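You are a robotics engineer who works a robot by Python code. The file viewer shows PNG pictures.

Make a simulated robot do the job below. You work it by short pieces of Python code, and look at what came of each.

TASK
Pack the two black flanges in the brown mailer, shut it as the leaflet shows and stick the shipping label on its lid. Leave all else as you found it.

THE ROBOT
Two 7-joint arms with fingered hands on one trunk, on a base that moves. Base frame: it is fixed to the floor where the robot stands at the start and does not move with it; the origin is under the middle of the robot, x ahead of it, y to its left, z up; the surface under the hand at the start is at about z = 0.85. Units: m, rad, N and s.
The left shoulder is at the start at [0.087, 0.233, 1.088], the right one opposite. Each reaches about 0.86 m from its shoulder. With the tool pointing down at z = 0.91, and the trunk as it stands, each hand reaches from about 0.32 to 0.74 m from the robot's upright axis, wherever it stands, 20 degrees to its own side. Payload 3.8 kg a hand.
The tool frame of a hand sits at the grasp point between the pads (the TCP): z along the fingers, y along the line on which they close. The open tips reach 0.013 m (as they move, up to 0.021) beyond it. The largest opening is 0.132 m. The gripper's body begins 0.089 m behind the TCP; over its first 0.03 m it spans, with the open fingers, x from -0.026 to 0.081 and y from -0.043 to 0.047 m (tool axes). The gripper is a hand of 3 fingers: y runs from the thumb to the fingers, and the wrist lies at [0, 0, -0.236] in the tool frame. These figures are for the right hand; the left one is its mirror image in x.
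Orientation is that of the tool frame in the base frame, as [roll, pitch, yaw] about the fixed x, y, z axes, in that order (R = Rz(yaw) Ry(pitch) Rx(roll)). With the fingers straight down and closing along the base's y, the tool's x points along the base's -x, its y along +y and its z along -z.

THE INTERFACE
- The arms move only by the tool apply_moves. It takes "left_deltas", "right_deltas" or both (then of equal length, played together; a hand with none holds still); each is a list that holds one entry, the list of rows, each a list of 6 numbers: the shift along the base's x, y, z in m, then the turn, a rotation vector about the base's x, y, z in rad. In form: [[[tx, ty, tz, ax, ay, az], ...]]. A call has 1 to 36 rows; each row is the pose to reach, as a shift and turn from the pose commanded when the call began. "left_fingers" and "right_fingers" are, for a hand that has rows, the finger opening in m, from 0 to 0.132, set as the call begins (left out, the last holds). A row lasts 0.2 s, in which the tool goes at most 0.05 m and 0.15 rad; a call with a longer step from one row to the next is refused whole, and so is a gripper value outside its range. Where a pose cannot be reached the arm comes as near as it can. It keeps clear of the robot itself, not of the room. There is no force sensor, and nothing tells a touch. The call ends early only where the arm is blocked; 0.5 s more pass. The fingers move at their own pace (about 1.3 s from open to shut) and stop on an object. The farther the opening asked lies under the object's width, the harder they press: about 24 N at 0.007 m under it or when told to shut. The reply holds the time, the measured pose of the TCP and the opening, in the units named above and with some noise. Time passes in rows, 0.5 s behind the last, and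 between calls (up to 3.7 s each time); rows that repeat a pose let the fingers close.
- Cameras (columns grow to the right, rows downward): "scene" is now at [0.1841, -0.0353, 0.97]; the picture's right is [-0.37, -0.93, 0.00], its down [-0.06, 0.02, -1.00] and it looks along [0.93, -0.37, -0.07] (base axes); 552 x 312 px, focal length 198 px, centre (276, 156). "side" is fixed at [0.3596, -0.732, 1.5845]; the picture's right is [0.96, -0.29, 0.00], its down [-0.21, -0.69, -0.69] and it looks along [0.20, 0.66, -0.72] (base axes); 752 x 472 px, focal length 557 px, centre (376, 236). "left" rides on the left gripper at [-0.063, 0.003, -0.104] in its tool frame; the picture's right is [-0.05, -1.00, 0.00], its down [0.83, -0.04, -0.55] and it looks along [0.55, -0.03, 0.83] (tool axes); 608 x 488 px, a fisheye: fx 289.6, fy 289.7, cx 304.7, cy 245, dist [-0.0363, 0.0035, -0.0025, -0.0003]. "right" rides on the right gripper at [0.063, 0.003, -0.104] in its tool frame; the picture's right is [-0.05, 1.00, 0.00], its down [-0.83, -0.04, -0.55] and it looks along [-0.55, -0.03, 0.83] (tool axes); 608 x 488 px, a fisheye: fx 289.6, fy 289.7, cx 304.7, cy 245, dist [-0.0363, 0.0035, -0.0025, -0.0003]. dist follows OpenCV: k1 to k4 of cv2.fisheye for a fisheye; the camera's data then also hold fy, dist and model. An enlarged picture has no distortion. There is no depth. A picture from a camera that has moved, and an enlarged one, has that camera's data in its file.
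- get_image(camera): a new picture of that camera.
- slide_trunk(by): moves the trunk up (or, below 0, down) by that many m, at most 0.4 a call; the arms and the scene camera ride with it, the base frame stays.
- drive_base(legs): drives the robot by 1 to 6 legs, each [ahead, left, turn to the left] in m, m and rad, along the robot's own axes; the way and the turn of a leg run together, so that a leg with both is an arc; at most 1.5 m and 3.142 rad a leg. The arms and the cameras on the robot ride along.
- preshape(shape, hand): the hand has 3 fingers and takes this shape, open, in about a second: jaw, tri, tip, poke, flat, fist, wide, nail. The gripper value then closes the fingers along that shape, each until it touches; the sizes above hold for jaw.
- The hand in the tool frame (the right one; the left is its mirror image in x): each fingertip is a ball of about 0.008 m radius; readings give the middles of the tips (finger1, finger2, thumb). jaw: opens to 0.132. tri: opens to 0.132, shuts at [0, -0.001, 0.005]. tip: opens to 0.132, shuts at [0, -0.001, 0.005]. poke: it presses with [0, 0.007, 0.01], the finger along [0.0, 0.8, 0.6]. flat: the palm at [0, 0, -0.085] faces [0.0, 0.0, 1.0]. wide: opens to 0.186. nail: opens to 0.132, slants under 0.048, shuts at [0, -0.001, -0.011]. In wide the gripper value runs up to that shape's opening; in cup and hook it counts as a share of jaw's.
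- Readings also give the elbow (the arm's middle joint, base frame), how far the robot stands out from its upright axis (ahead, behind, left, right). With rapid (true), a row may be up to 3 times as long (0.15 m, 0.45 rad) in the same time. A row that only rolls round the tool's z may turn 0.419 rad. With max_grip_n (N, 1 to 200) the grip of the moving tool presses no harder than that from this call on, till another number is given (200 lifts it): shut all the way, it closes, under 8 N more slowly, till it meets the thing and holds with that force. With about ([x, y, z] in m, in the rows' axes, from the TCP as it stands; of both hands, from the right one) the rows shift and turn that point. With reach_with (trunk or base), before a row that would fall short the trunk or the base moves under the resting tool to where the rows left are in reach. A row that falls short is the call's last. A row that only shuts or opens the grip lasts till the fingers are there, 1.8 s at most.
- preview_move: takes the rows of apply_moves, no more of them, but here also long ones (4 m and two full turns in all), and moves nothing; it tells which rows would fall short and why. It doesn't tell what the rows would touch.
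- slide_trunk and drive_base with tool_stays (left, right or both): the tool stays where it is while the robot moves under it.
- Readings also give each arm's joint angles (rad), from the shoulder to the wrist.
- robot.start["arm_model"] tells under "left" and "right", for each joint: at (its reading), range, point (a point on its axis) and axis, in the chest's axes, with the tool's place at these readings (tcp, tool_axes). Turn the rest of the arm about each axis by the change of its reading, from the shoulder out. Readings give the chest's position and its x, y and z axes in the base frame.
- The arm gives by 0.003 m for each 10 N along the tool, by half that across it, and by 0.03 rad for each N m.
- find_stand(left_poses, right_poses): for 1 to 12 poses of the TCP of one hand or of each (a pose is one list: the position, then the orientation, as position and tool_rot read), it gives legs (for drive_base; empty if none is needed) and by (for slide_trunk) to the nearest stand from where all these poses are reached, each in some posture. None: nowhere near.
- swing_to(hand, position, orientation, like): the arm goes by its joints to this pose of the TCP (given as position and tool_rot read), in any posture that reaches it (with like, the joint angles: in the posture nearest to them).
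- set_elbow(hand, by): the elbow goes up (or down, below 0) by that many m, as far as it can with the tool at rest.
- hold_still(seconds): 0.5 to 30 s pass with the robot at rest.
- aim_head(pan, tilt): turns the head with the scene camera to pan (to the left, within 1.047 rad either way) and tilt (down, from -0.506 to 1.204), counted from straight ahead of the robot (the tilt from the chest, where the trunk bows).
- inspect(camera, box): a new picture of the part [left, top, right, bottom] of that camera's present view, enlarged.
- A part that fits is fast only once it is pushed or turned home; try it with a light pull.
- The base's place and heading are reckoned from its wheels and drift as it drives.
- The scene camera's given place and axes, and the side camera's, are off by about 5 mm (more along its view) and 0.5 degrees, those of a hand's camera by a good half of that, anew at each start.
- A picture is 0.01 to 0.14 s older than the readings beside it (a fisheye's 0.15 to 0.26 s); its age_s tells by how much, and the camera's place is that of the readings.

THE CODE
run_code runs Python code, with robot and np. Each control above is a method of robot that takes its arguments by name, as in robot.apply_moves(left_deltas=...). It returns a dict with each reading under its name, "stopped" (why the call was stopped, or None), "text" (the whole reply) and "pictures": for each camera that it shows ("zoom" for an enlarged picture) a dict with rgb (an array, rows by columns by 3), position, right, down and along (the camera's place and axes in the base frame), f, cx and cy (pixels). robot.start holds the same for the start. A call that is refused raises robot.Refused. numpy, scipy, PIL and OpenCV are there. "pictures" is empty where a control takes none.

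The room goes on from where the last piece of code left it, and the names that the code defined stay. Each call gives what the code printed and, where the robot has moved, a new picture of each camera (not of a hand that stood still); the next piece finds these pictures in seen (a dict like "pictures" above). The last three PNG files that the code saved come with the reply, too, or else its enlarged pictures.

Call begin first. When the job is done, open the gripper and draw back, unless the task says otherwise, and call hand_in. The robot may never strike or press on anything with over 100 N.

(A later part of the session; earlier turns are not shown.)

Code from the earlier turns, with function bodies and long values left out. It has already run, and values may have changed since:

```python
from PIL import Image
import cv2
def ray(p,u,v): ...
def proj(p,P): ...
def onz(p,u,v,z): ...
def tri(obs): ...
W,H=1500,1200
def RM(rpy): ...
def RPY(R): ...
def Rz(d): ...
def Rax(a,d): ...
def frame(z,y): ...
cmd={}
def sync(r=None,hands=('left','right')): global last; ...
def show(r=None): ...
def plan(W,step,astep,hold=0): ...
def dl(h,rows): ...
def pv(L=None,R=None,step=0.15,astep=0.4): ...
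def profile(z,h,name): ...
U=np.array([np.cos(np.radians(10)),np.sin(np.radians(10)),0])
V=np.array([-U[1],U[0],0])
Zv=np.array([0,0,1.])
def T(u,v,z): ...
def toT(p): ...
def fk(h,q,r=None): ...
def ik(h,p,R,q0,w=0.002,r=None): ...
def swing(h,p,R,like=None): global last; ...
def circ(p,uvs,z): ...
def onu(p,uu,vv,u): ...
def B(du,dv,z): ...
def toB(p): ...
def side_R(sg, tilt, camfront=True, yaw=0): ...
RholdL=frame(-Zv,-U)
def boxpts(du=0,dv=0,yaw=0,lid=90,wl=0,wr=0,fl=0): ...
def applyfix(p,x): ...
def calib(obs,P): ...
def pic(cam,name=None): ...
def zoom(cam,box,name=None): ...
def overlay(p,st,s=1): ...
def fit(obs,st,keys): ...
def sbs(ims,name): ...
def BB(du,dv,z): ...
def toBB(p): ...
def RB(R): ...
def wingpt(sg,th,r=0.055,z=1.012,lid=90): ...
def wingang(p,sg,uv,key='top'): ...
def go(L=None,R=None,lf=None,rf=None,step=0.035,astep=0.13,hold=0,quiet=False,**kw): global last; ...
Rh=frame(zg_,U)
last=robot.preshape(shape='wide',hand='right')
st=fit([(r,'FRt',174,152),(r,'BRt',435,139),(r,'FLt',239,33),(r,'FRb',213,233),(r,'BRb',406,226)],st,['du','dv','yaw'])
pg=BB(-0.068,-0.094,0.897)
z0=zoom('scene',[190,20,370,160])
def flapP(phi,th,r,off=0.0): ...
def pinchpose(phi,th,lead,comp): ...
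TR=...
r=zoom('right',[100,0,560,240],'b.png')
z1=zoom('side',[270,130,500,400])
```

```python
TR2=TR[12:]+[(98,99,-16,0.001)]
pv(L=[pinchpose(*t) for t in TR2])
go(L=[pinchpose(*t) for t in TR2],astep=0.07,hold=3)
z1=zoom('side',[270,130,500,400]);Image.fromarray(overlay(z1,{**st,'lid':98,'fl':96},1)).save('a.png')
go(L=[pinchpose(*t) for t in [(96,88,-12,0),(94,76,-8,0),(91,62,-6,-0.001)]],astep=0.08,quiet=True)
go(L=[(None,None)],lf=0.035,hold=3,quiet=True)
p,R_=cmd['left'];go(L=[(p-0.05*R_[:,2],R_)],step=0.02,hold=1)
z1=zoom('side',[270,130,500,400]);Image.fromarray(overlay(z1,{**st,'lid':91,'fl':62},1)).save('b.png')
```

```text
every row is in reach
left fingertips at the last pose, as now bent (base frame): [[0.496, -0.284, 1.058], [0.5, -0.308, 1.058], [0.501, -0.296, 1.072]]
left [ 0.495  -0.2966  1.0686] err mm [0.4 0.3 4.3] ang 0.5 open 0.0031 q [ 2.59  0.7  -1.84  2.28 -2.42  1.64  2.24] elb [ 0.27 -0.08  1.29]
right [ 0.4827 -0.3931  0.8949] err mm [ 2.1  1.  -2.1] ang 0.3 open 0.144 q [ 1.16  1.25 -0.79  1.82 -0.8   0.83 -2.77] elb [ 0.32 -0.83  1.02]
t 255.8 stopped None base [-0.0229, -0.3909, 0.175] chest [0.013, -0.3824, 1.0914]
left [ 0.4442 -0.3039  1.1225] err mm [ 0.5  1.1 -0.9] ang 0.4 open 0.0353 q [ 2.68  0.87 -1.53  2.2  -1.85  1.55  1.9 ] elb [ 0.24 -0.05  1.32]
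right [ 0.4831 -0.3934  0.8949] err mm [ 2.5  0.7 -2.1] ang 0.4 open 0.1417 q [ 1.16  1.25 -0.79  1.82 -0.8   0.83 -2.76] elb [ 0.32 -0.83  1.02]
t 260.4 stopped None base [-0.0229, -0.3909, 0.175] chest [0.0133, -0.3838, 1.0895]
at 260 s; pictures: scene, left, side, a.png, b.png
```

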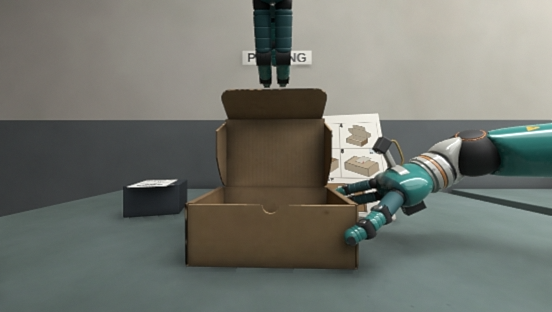

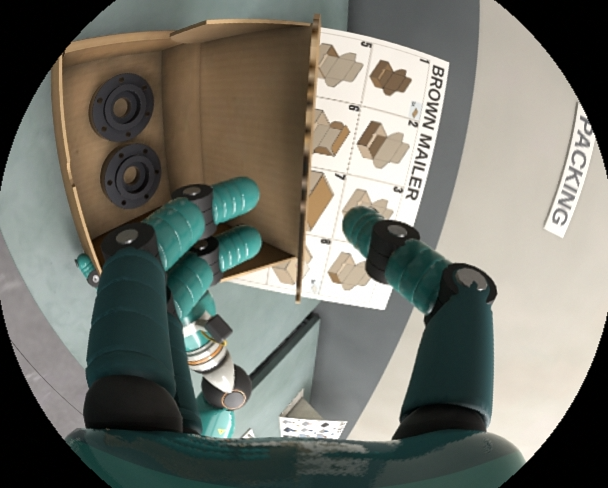

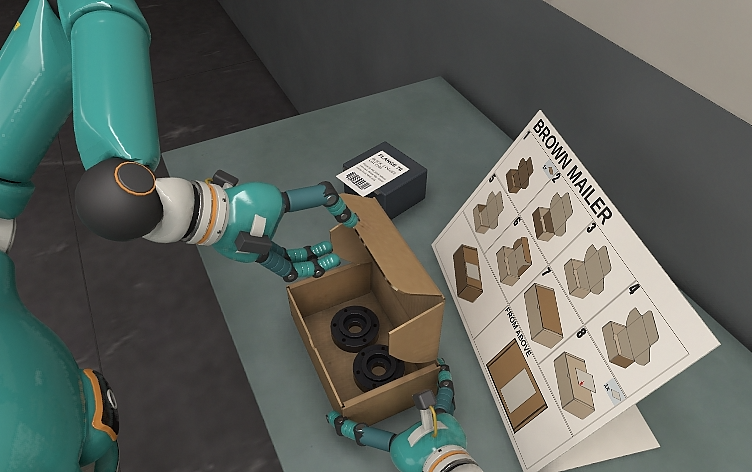

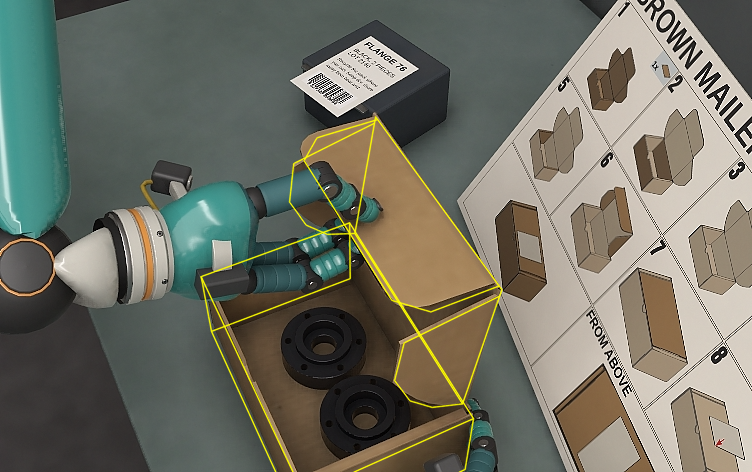

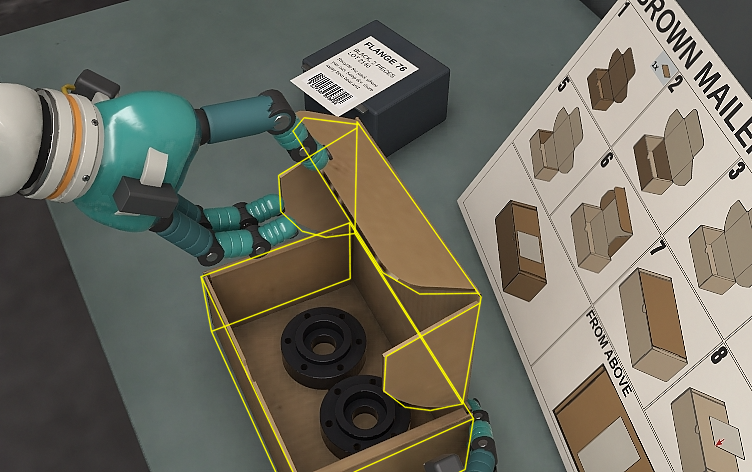

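```python
from scipy.optimize import brentq
def hand2(Pf,t):
    t=np.radians(t);z=np.array([np.sin(t),-np.cos(t)]);y=np.array([-np.cos(t),-np.sin(t)])
    tcp=Pf-0.0335*y-0.005*z;return tcp,tcp-0.0345*y+0.004*z,y,z
def pose2(tcp,y,z): return BB(tcp[0],0,tcp[1]),RB(frame(z[0]*U+z[1]*Zv,y[0]*U+y[1]*Zv))
def closepose(phi,th,off=0.0097,tmin=0,verbose=False,tg=0.0):
    n=np.array([np.sin(np.radians(phi)),np.cos(np.radians(phi))])
    def geo(t):
        r=0.054-0.008*np.radians(31-(phi-th)-t)
        Pf=flapP(phi,th,r,off);return (r,Pf)+hand2(Pf,t)
    gap=lambda t:(geo(t)[3]-[0,.933])@n-0.0097-tg
    t=tmin if gap(tmin)>=0 else brentq(gap,tmin,70)
    r,Pf,tcp,Pt,y,z=geo(t)
    if verbose: print(phi,th,'t',round(t,1),'r',round(r,4),'Pf',Pf,'Pt',Pt,'gap',round(gap(t),4),'tip',flapP(phi,th,0.073))
    return pose2(tcp,y,z)
C1=[(91,60),(90,70),(89,80),(87,88),(84,93),(80,96),(75,98),(70,99)]
C2=[(65,100),(60,100),(55,101),(50,101),(45,102),(40,103),(36,104)]
for c_ in C1+C2+[(31,107),(27,107),(23,106)]: closepose(*c_,verbose=True)
p0_,R0_=closepose(91,60,off=0.025)
p,R_=cmd['left']
W=[(p+0.04*Zv,R_),(p0_+0.02*Zv-0.01*U,Rax(V,-20)@R0_),(p0_,R0_)]
pv(L=W+[closepose(*c_) for c_ in C1+C2])
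go(L=W,lf=0.052,hold=1);print(last['left_fingertips'])
go(L=[closepose(*c_) for c_ in C1],step=0.008,hold=1)
z1=zoom('side',[270,170,500,440]);Image.fromarray(overlay(z1,{**st,'lid':70,'fl':99},1)).save('a.png')
z0=zoom('scene',[180,100,370,220]);Image.fromarray(cv2.resize(z0['rgb'],None,fx=2,fy=2,interpolation=cv2.INTER_CUBIC)).save('b.png')
r=pic('right','c.png')
```

```text
91 60 t 0 r 0.054 Pf [-0.039   1.1016] Pt [0.029  1.1026] gap 0.0164 tip [-0.0603  1.1031]
90 70 t 0 r 0.0525 Pf [-0.046   1.0926] Pt [0.022  1.0936] gap 0.0123 tip [-0.0686  1.0905]
89 80 t 0 r 0.0509 Pf [-0.0511  1.083 ] Pt [0.0169 1.084 ] gap 0.0098 tip [-0.0744  1.0769]
87 88 t 0 r 0.0495 Pf [-0.0566  1.0742] Pt [0.0114 1.0752] gap 0.0091 tip [-0.0799  1.064 ]
84 93 t 0 r 0.0484 Pf [-0.0632  1.0668] Pt [0.0048 1.0678] gap 0.0092 tip [-0.086   1.0534]
80 96 t 0 r 0.0474 Pf [-0.0713  1.0597] Pt [-0.0033  1.0607] gap 0.0092 tip [-0.0932  1.0434]
75 98 t 0 r 0.0465 Pf [-0.0809  1.0518] Pt [-0.0129  1.0528] gap 0.0089 tip [-0.1015  1.0325]
70 99 t 0 r 0.0456 Pf [-0.0899  1.0439] Pt [-0.0219  1.0449] gap 0.008 tip [-0.1092  1.0221]
65 100 t 0 r 0.0448 Pf [-0.0982  1.0353] Pt [-0.0302  1.0363] gap 0.0066 tip [-0.1158  1.0112]
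60 100 t 0 r 0.0441 Pf [-0.1063  1.0268] Pt [-0.0383  1.0278] gap 0.0046 tip [-0.1222  1.0008]
55 101 t 0 r 0.0432 Pf [-0.113   1.0172] Pt [-0.045   1.0182] gap 0.0023 tip [-0.1267  0.989 ]
Traceback (most recent call last):
  File "code49", line 19, in <module>
    for c_ in C1+C2+[(31,107),(27,107),(23,106)]: closepose(*c_,verbose=True)
                                                  ~~~~~~~~~^^^^^^^^^^^^^^^^^^
  File "code49", line 13, in closepose
    t=tmin if gap(tmin)>=0 else brentq(gap,tmin,70)
                                ~~~~~~^^^^^^^^^^^^^
ValueError: f(a) and f(b) must have different signs
at 260 s; pictures: none, as the robot has not moved
```

```python
def closepose(phi,th,off=0.0097,tmin=0,verbose=False,tg=0.0):
    n=np.array([np.sin(np.radians(phi)),np.cos(np.radians(phi))])
    def geo(t):
        r=0.053-0.008*np.radians(31-(phi-th)-t)
        Pf=flapP(phi,th,r,off);return (r,Pf)+hand2(Pf,t)
    gap=lambda t:(geo(t)[3]-[0,.933])@n-0.0097-tg
    t=tmin if gap(tmin)>=0 else brentq(gap,tmin,max(80-phi,1))
    r,Pf,tcp,Pt,y,z=geo(t)
    if verbose: print(phi,th,'t',round(t,1),'r',round(r,4),'Pf',Pf,'Pt',Pt,'gap',round(gap(t),4),'tip',flapP(phi,th,0.073))
    return pose2(tcp,y,z)
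for c_ in C2+[(31,107),(27,107),(23,106)]: closepose(*c_,verbose=True)
p0_,R0_=closepose(91,60,off=0.025)
p,R_=cmd['left']
W=[(p+0.04*Zv,R_),(p0_+0.02*Zv-0.01*U,Rax(V,-20)@R0_),(p0_,R0_)]
pv(L=W+[closepose(*c_) for c_ in C1+C2])
go(L=W,lf=0.052,hold=1);print(last['left_fingertips'])
go(L=[closepose(*c_) for c_ in C1],step=0.008,hold=1)
z1=zoom('side',[270,170,500,440]);Image.fromarray(overlay(z1,{**st,'lid':70,'fl':99},1)).save('a.png')
z0=zoom('scene',[180,100,370,220]);Image.fromarray(cv2.resize(z0['rgb'],None,fx=2,fy=2,interpolation=cv2.INTER_CUBIC)).save('b.png')
r=pic('right','c.png')
```

```text
65 100 t 0 r 0.0438 Pf [-0.0974  1.0359] Pt [-0.0294  1.0369] gap 0.0075 tip [-0.1158  1.0112]
60 100 t 0 r 0.0431 Pf [-0.1055  1.0275] Pt [-0.0375  1.0285] gap 0.0056 tip [-0.1222  1.0008]
55 101 t 0 r 0.0422 Pf [-0.1123  1.0179] Pt [-0.0443  1.0189] gap 0.0033 tip [-0.1267  0.989 ]
50 101 t 0 r 0.0416 Pf [-0.1189  1.0083] Pt [-0.0509  1.0093] gap 0.0004 tip [-0.1311  0.9778]
45 102 t 4.2 r 0.0413 Pf [-0.1243  0.9973] Pt [-0.0566  1.0033] gap 0.0 tip [-0.1335  0.9655]
40 103 t 9.0 r 0.0411 Pf [-0.1288  0.9859] Pt [-0.0618  0.9975] gap 0.0 tip [-0.1346  0.9531]
36 104 t 12.8 r 0.041 Pf [-0.1315  0.9765] Pt [-0.0654  0.9925] gap -0.0 tip [-0.1345  0.9432]
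31 107 t 17.0 r 0.0404 Pf [-0.1328  0.9644] Pt [-0.068   0.9852] gap -0.0 tip [-0.1312  0.9304]
27 107 t 21.0 r 0.0404 Pf [-0.1346  0.955 ] Pt [-0.0715  0.9803] gap 0.0 tip [-0.1307  0.9213]
23 106 t 25.3 r 0.0406 Pf [-0.1365  0.9456] Pt [-0.0755  0.9756] gap -0.0 tip [-0.1309  0.9123]
every row is in reach
left fingertips at the last pose, as now bent (base frame): [[0.41, -0.295, 0.979], [0.414, -0.318, 0.979], [0.462, -0.299, 0.991]]
left [ 0.5368 -0.2859  1.119 ] err mm [ 1.1  1.  -0.2] ang 0.4 open 0.0519 q [ 2.48  0.53 -1.42  0.81 -1.18  1.87  0.84] elb [ 0.31 -0.13  1.26]
right [ 0.4831 -0.3932  0.8949] err mm [ 2.5  0.9 -2.1] ang 0.2 open 0.1416 q [ 1.17  1.26 -0.79  1.82 -0.8   0.83 -2.76] elb [ 0.32 -0.83  1.02]
t 262.7 stopped None base [-0.0229, -0.3909, 0.175] chest [0.0147, -0.3826, 1.0876]
[[-0.0114, 0.0339, 0.0059], [0.013, 0.0342, 0.0052], [-0.0003, -0.0349, 0.0045]]
left [ 0.4788 -0.2945  1.0514] err mm [1.2 1.6 2. ] ang 0.4 open 0.052 q [ 2.38  0.72 -1.4   1.37 -1.16  1.69  1.16] elb [ 0.3  -0.06  1.24]
right [ 0.4827 -0.3935  0.8949] err mm [ 2.1  0.6 -2.1] ang 0.2 open 0.1415 q [ 1.16  1.26 -0.79  1.82 -0.79  0.83 -2.76] elb [ 0.32 -0.83  1.02]
t 266.2 stopped None base [-0.0229, -0.3909, 0.175] chest [0.0135, -0.3825, 1.0885]
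at 266 s; pictures: scene, left, side, a.png, b.png, c.png
```

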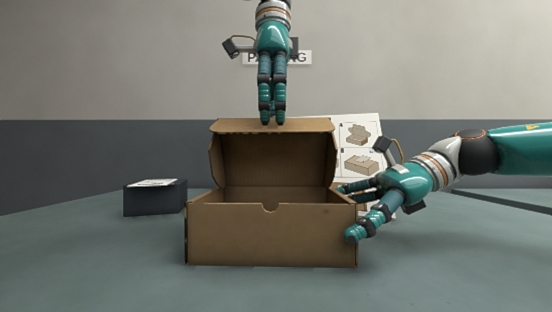

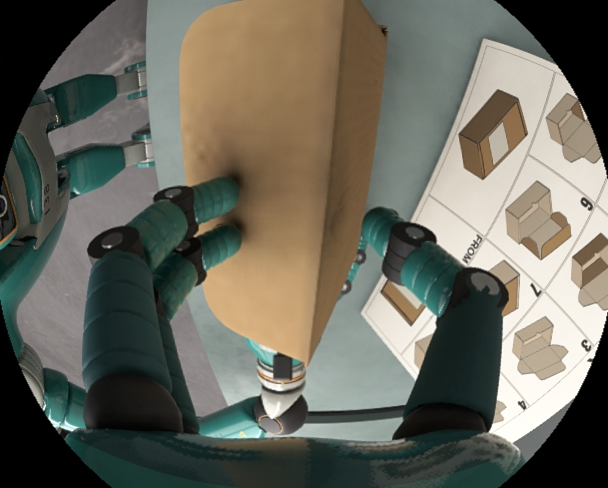

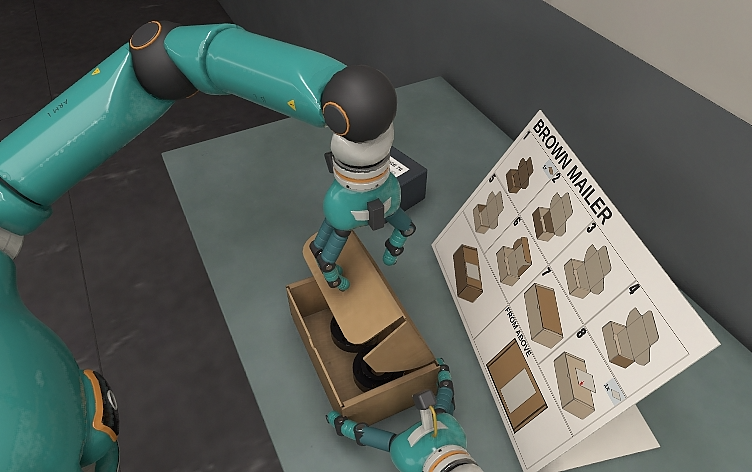

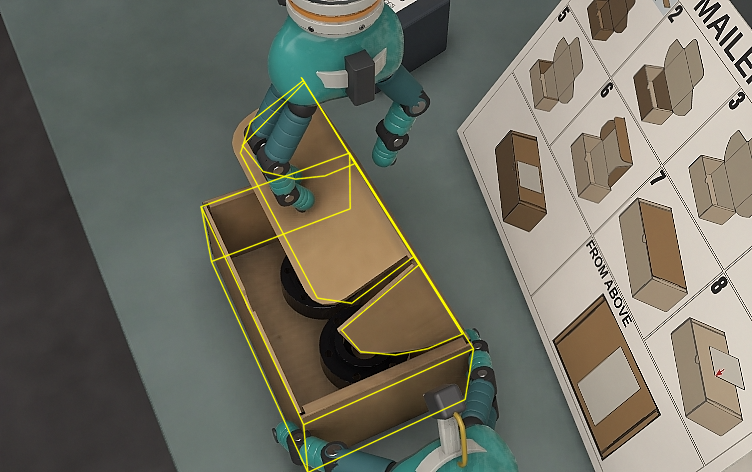

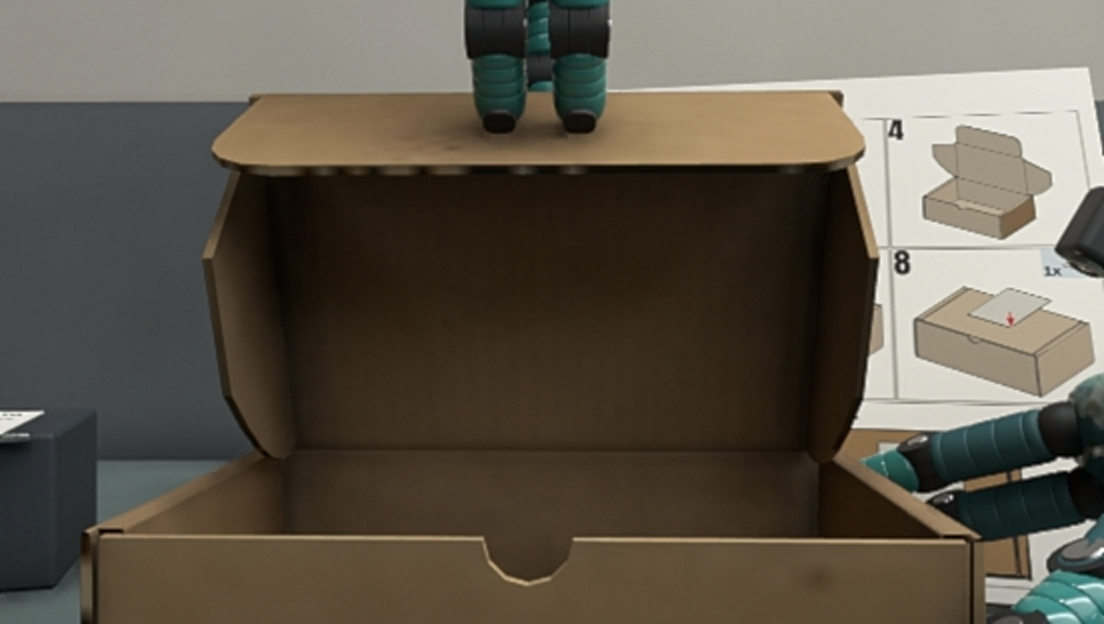

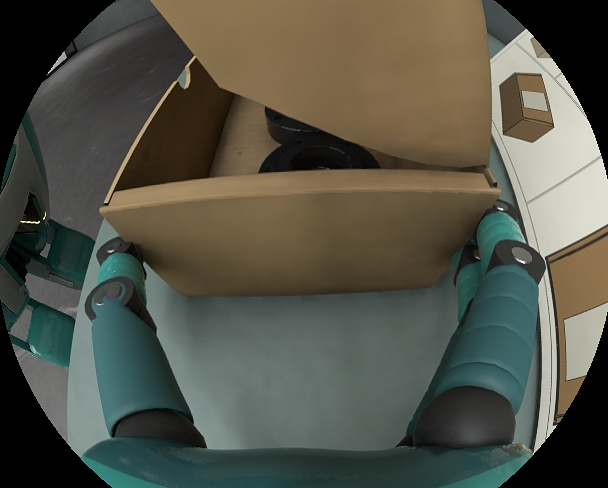

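```python
def look(phi,th,box=[270,200,490,450]):
    z1=zoom('side',box);Image.fromarray(overlay(z1,{**st,'lid':phi,'fl':th},1)).save('a.png')
    z0=zoom('scene',[180,115,370,235]);Image.fromarray(cv2.resize(z0['rgb'],None,fx=2,fy=2,interpolation=cv2.INTER_CUBIC)).save('b.png')
    r=pic('right');sbs([r['rgb'],overlay(r,{**st,'lid':phi,'fl':th})],'c.png');return z1,z0,r
go(L=[closepose(*c_) for c_ in C2[:3]],step=0.005,hold=1)
z1,z0,r=look(55,98)
```

```text
left [ 0.4551 -0.2986  1.0249] err mm [0.5 1.1 2. ] ang 0.4 open 0.0527 q [ 2.35  0.76 -1.41  1.53 -1.18  1.63  1.26] elb [ 0.3  -0.05  1.23]
right [ 0.4827 -0.3935  0.895 ] err mm [ 2.1  0.6 -2. ] ang 0.2 open 0.1415 q [ 1.16  1.26 -0.79  1.82 -0.79  0.83 -2.76] elb [ 0.32 -0.83  1.02]
t 268.4 stopped None base [-0.0229, -0.3909, 0.175] chest [0.0136, -0.3826, 1.0885]
at 268 s; pictures: scene, left, side, a.png, b.png, c.png
```

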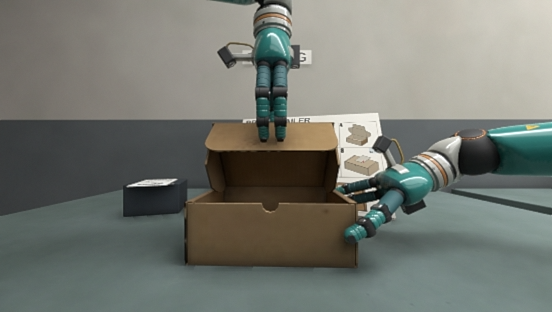

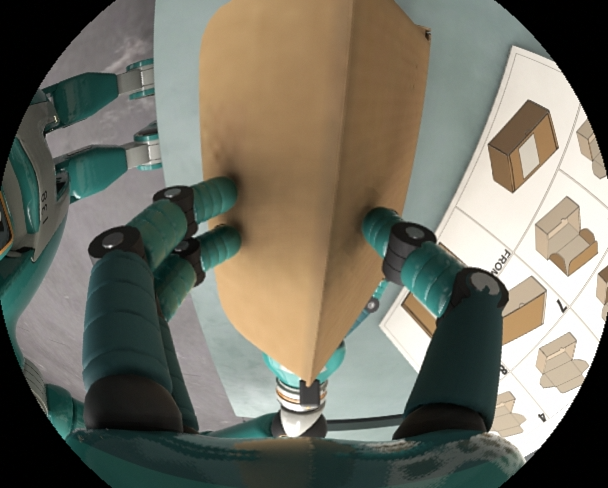

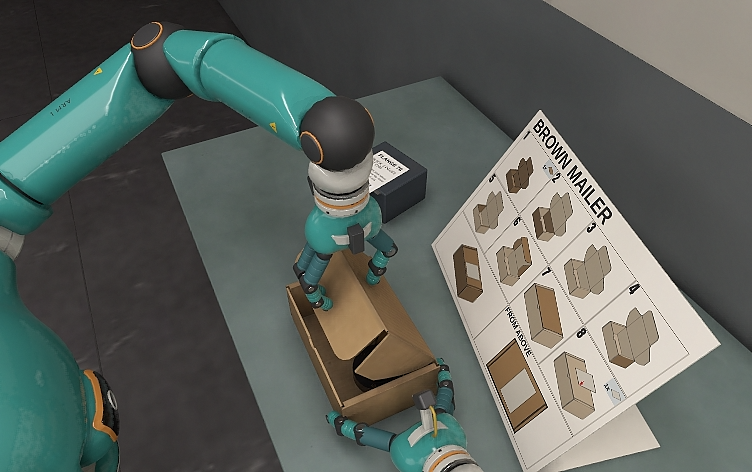

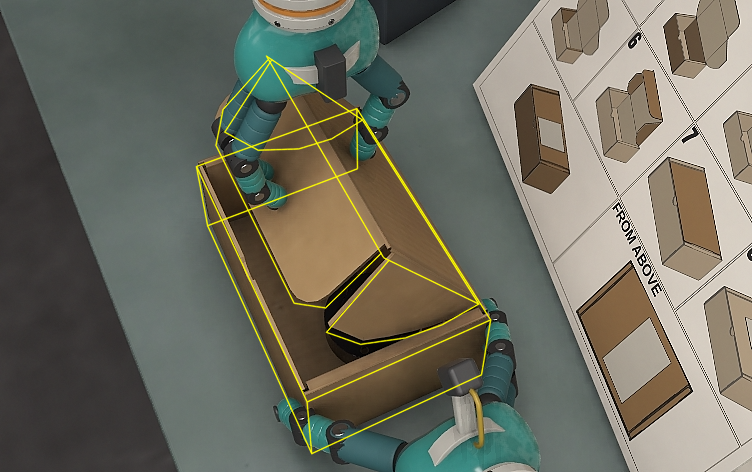

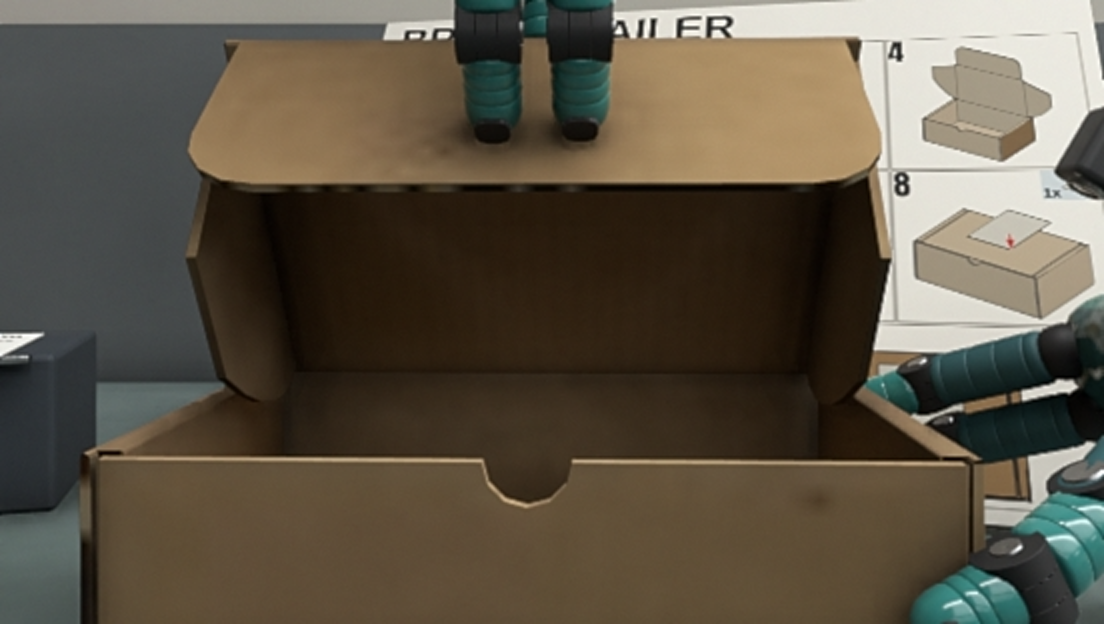

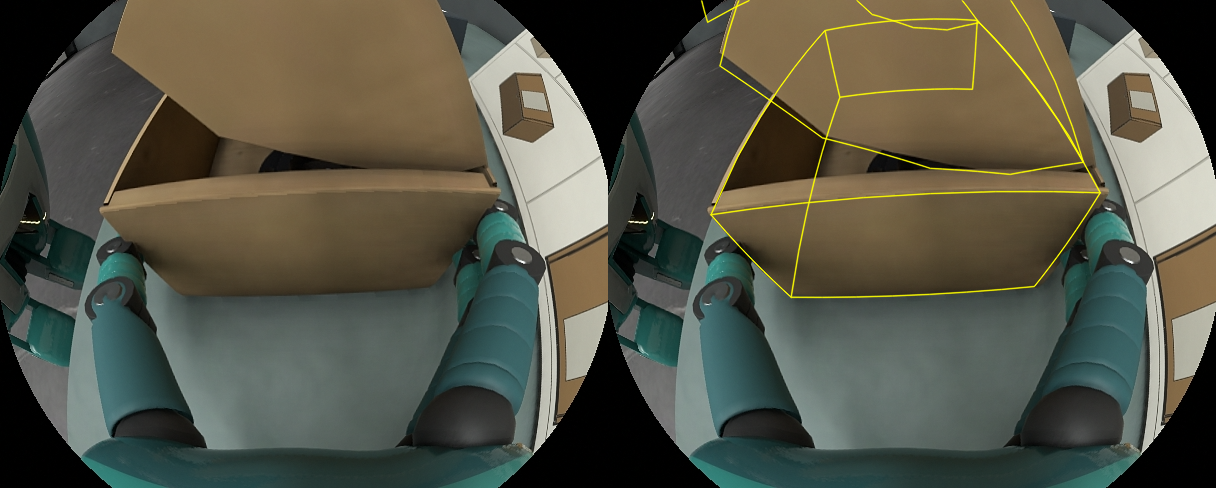

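```python
go(L=[closepose(*c_) for c_ in C2[3:6]],step=0.004,hold=1)
z1,z0,r=look(42,101)
```

```text
left [ 0.4378 -0.3021  0.9991] err mm [0.6 0.4 3. ] ang 0.2 open 0.0527 q [ 2.36  0.82 -1.45  1.78 -1.31  1.49  1.44] elb [ 0.29 -0.03  1.24]
right [ 0.4826 -0.3935  0.895 ] err mm [ 2.   0.6 -2. ] ang 0.2 open 0.1415 q [ 1.16  1.25 -0.79  1.82 -0.79  0.83 -2.76] elb [ 0.32 -0.83  1.02]
t 270.6 stopped None base [-0.0229, -0.3909, 0.175] chest [0.0134, -0.3826, 1.0889]
at 271 s; pictures: scene, left, side, a.png, b.png, c.png
```

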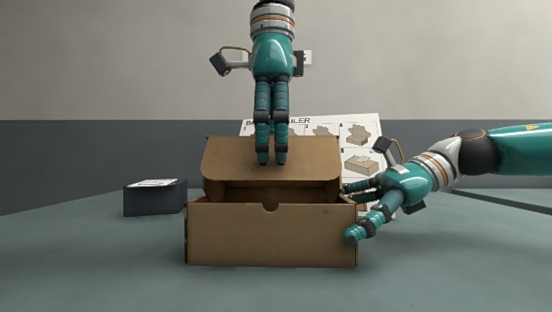

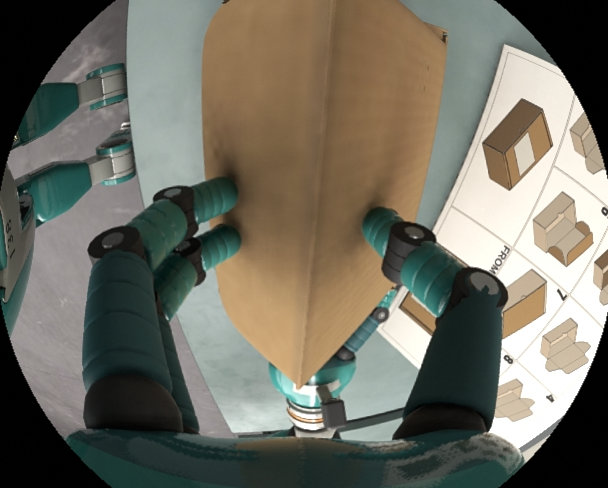

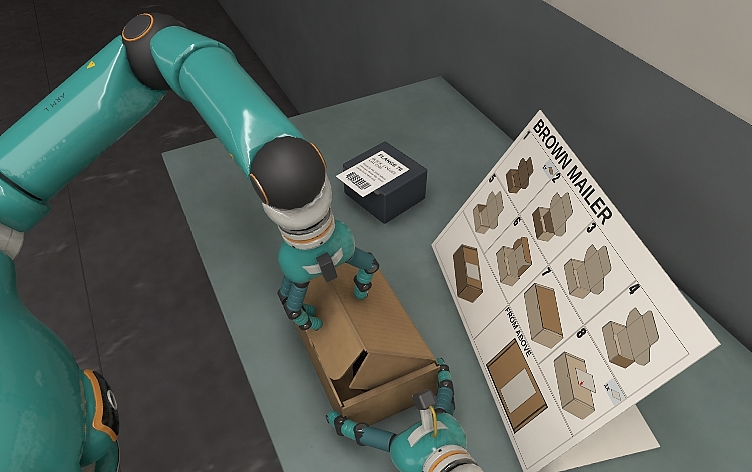

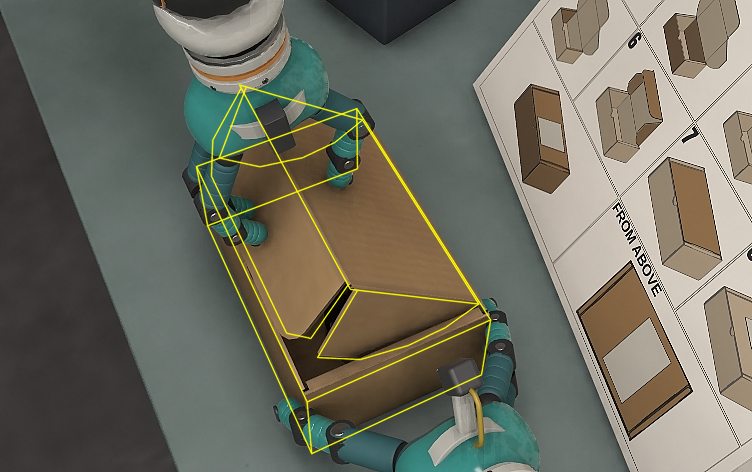

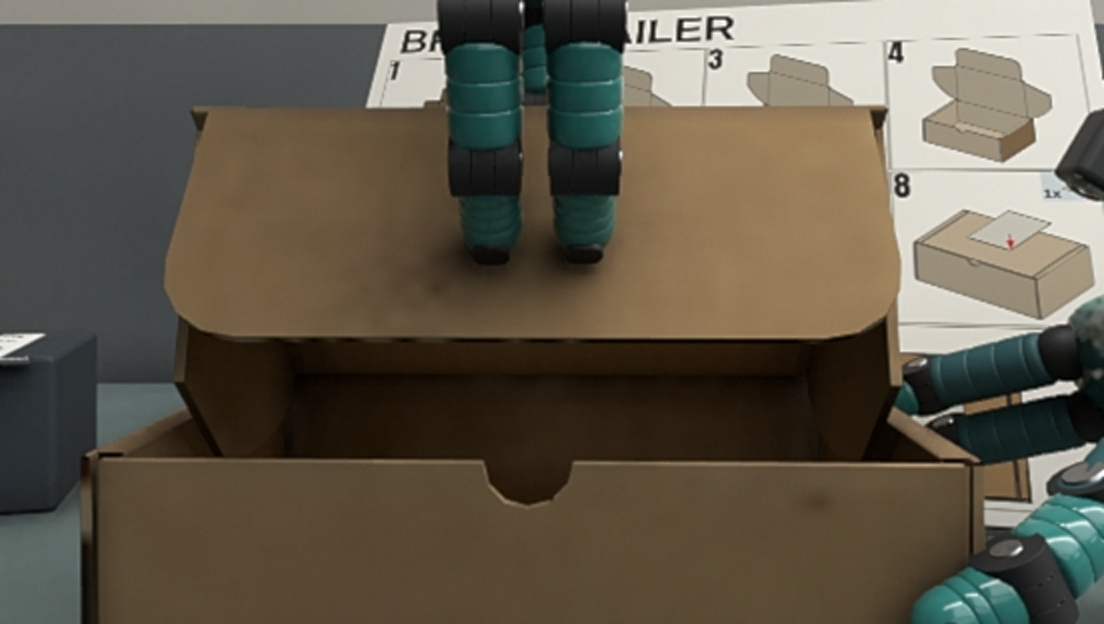

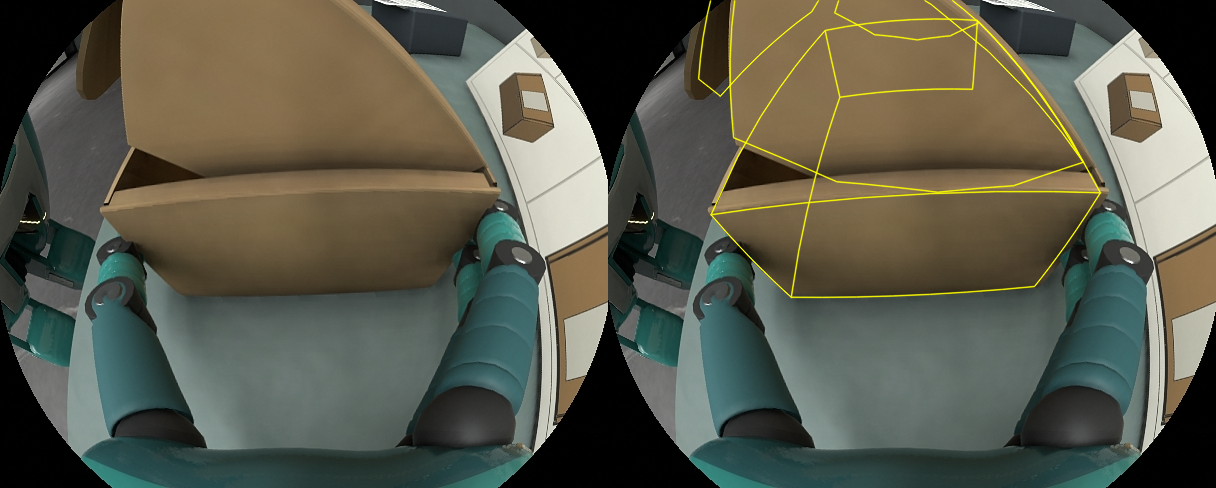

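```python
go(L=[closepose(*c_) for c_ in [(37,106),(34,108)]],step=0.003,hold=1)
z1,z0,r=look(36,104)
zr=zoom('right',[60,100,220,260],'b.png')
```

```text
left [ 0.4363 -0.3023  0.9858] err mm [1.5 0.6 1.9] ang 0.4 open 0.0511 q [ 2.36  0.83 -1.48  1.88 -1.41  1.44  1.53] elb [ 0.29 -0.03  1.24]
right [ 0.4826 -0.3935  0.895 ] err mm [ 2.   0.6 -2. ] ang 0.2 open 0.1415 q [ 1.16  1.25 -0.79  1.82 -0.79  0.83 -2.76] elb [ 0.32 -0.83  1.02]
t 272.4 stopped None base [-0.0229, -0.3909, 0.175] chest [0.0132, -0.3825, 1.0889]
at 272 s; pictures: scene, left, side, a.png, c.png, b.png
```

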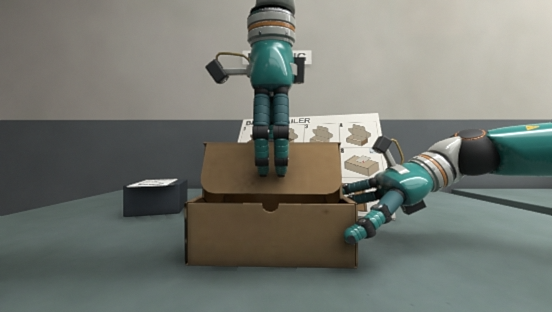

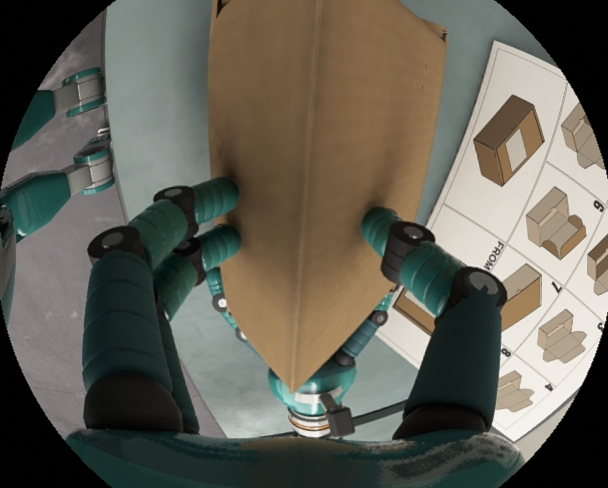

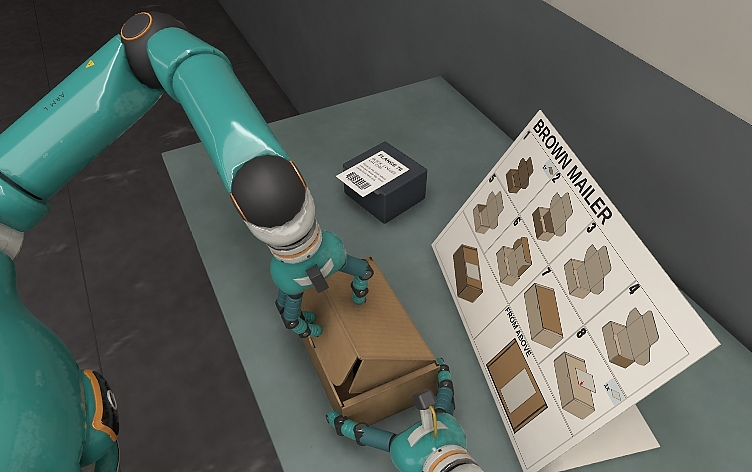

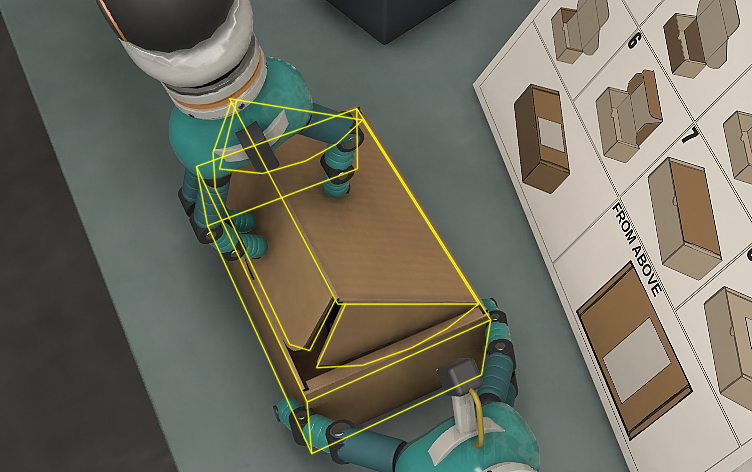

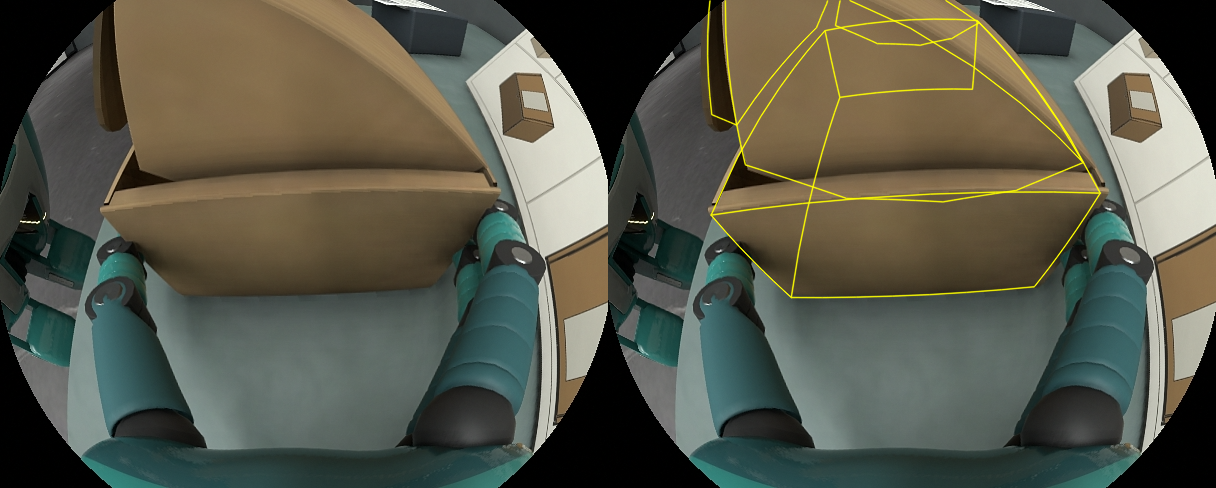

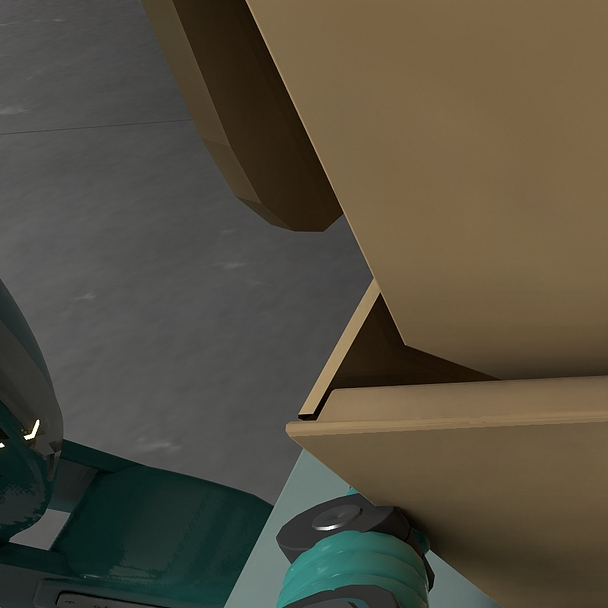

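```python
zs_=zoom('scene',[250,165,370,235]);Image.fromarray(cv2.resize(zs_['rgb'],None,fx=2,fy=2,interpolation=cv2.INTER_CUBIC)).save('a.png')
zd=zoom('side',[300,330,400,420],'b.png')
def onzb(p,u,v,z): return toBB(onz(p,u,v,z))
print('wall inner',onzb(zr,313,415,.9325),onzb(zr,381,293,.9325),'outer',onzb(zr,300,414,.9325),onzb(zr,374,279,.9325))
for zz in (.938,.941,.944,.947): print(zz,onzb(zr,323,232,zz),onzb(zr,343,213,zz))
```

```text
wall inner [-0.1364 -0.1037  0.9325] [-0.1356 -0.0739  0.9325] outer [-0.1387 -0.1033  0.9325] [-0.1385 -0.0696  0.9325]
0.938 [-0.1471 -0.0624  0.938 ] [-0.1456 -0.0563  0.938 ]
0.941 [-0.1428 -0.0676  0.941 ] [-0.1413 -0.0619  0.941 ]
0.944 [-0.1384 -0.0729  0.944 ] [-0.137  -0.0674  0.944 ]
0.947 [-0.134  -0.0782  0.947 ] [-0.1327 -0.073   0.947 ]
at 272 s; pictures: a.png, b.png
```

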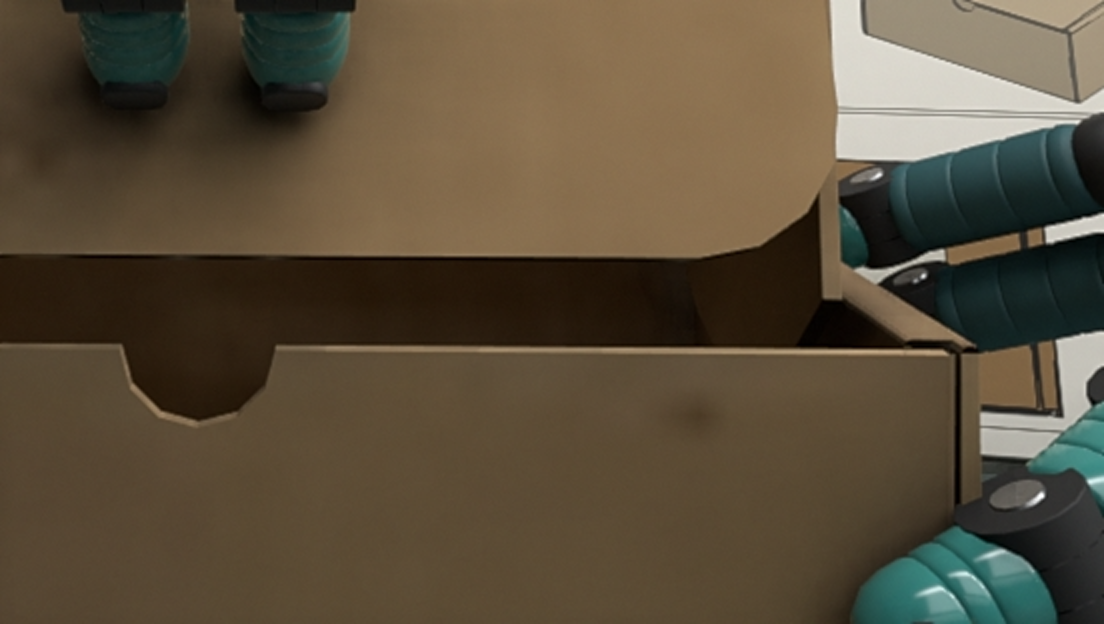

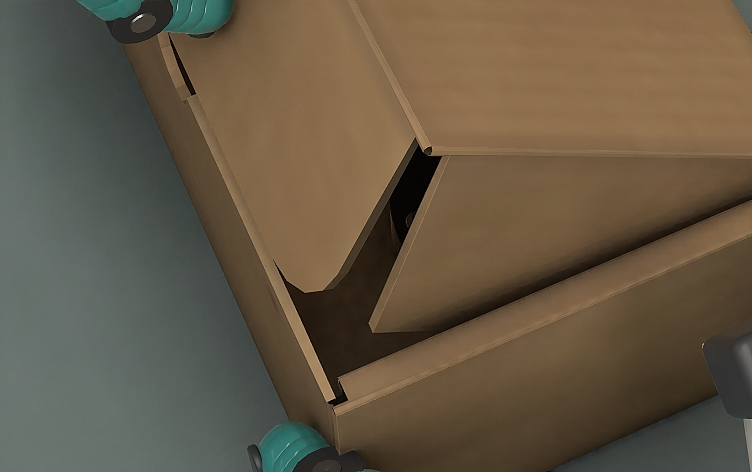

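```python
go(L=[closepose(*c_) for c_ in [(33.5,110),(32,112)]],step=0.003,hold=1)
def look2():
    zs_=zoom('scene',[250,165,370,235]);Image.fromarray(cv2.resize(zs_['rgb'],None,fx=2,fy=2,interpolation=cv2.INTER_CUBIC)).save('a.png')
    zd=zoom('side',[300,330,400,420],'b.png');zr=zoom('right',[60,100,220,260],'c.png');return zs_,zd,zr
zs_,zd,zr=look2()
```

```text
left [ 0.4365 -0.3024  0.9825] err mm [0.4 0.3 3.3] ang 0.4 open 0.0524 q [ 2.35  0.83 -1.48  1.9  -1.43  1.44  1.54] elb [ 0.29 -0.03  1.23]
right [ 0.4826 -0.3935  0.895 ] err mm [ 2.   0.6 -2. ] ang 0.2 open 0.1415 q [ 1.16  1.25 -0.79  1.82 -0.79  0.83 -2.76] elb [ 0.32 -0.83  1.02]
t 273.4 stopped None base [-0.0229, -0.3909, 0.175] chest [0.0133, -0.3826, 1.0889]
at 273 s; pictures: scene, left, side, a.png, b.png, c.png
```

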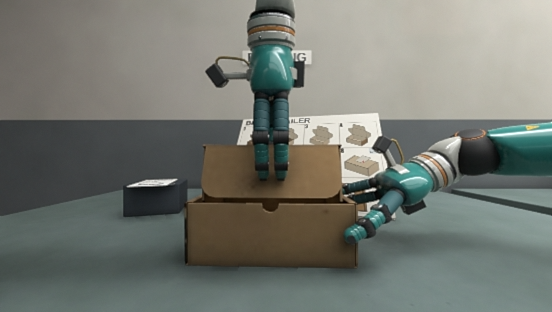

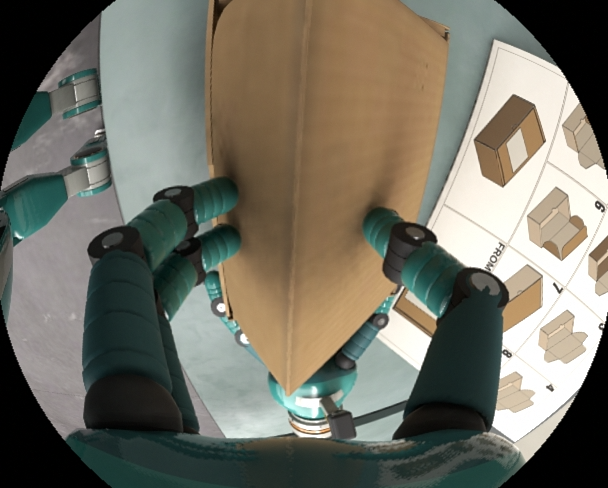

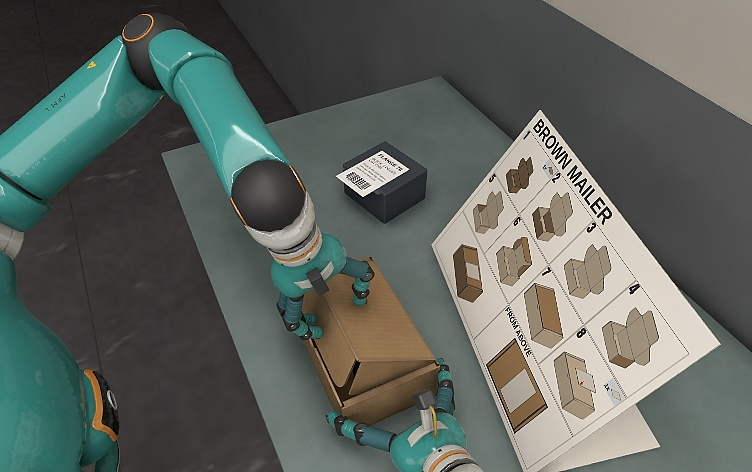

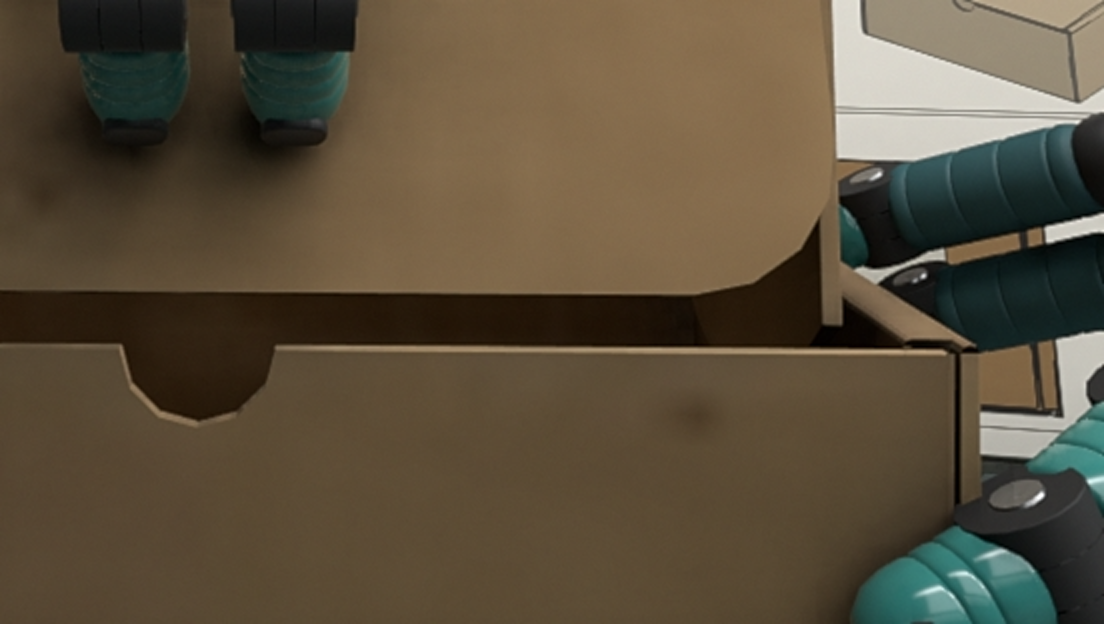

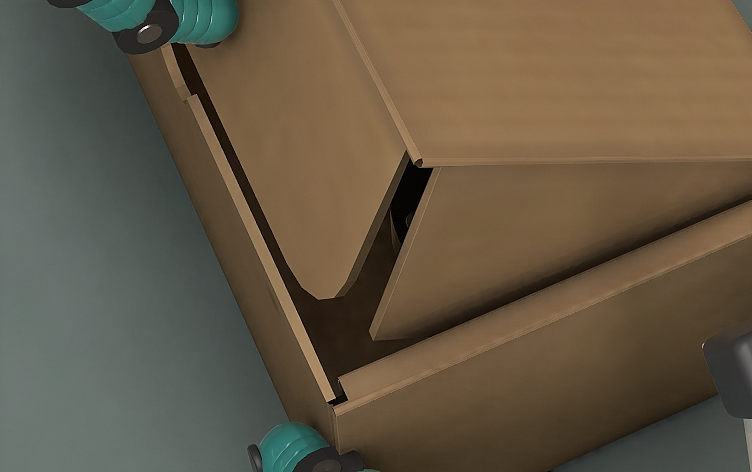

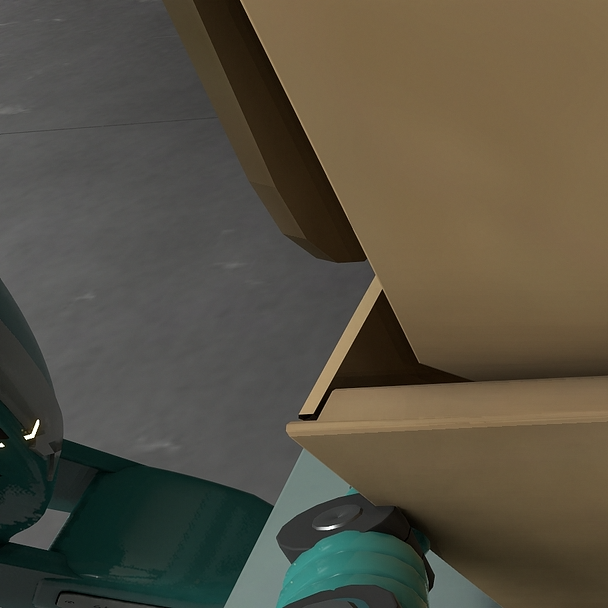

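```python
go(L=[closepose(*c_) for c_ in [(30,112.5),(28,112.5),(26,112)]],step=0.003,hold=1)
zs_,zd,zr=look2()
```

```text
left [ 0.4318 -0.3031  0.9708] err mm [-0.1  0.2  2.1] ang 0.2 open 0.0519 q [ 2.36  0.83 -1.51  2.   -1.55  1.41  1.66] elb [ 0.29 -0.03  1.24]
right [ 0.4827 -0.3933  0.8949] err mm [ 2.1  0.8 -2.1] ang 0.2 open 0.1381 q [ 1.16  1.25 -0.79  1.82 -0.79  0.83 -2.76] elb [ 0.32 -0.83  1.02]
t 275.3 stopped None base [-0.0229, -0.3909, 0.175] chest [0.0134, -0.3825, 1.0889]
at 275 s; pictures: scene, right, left, side, a.png, b.png, c.png
```

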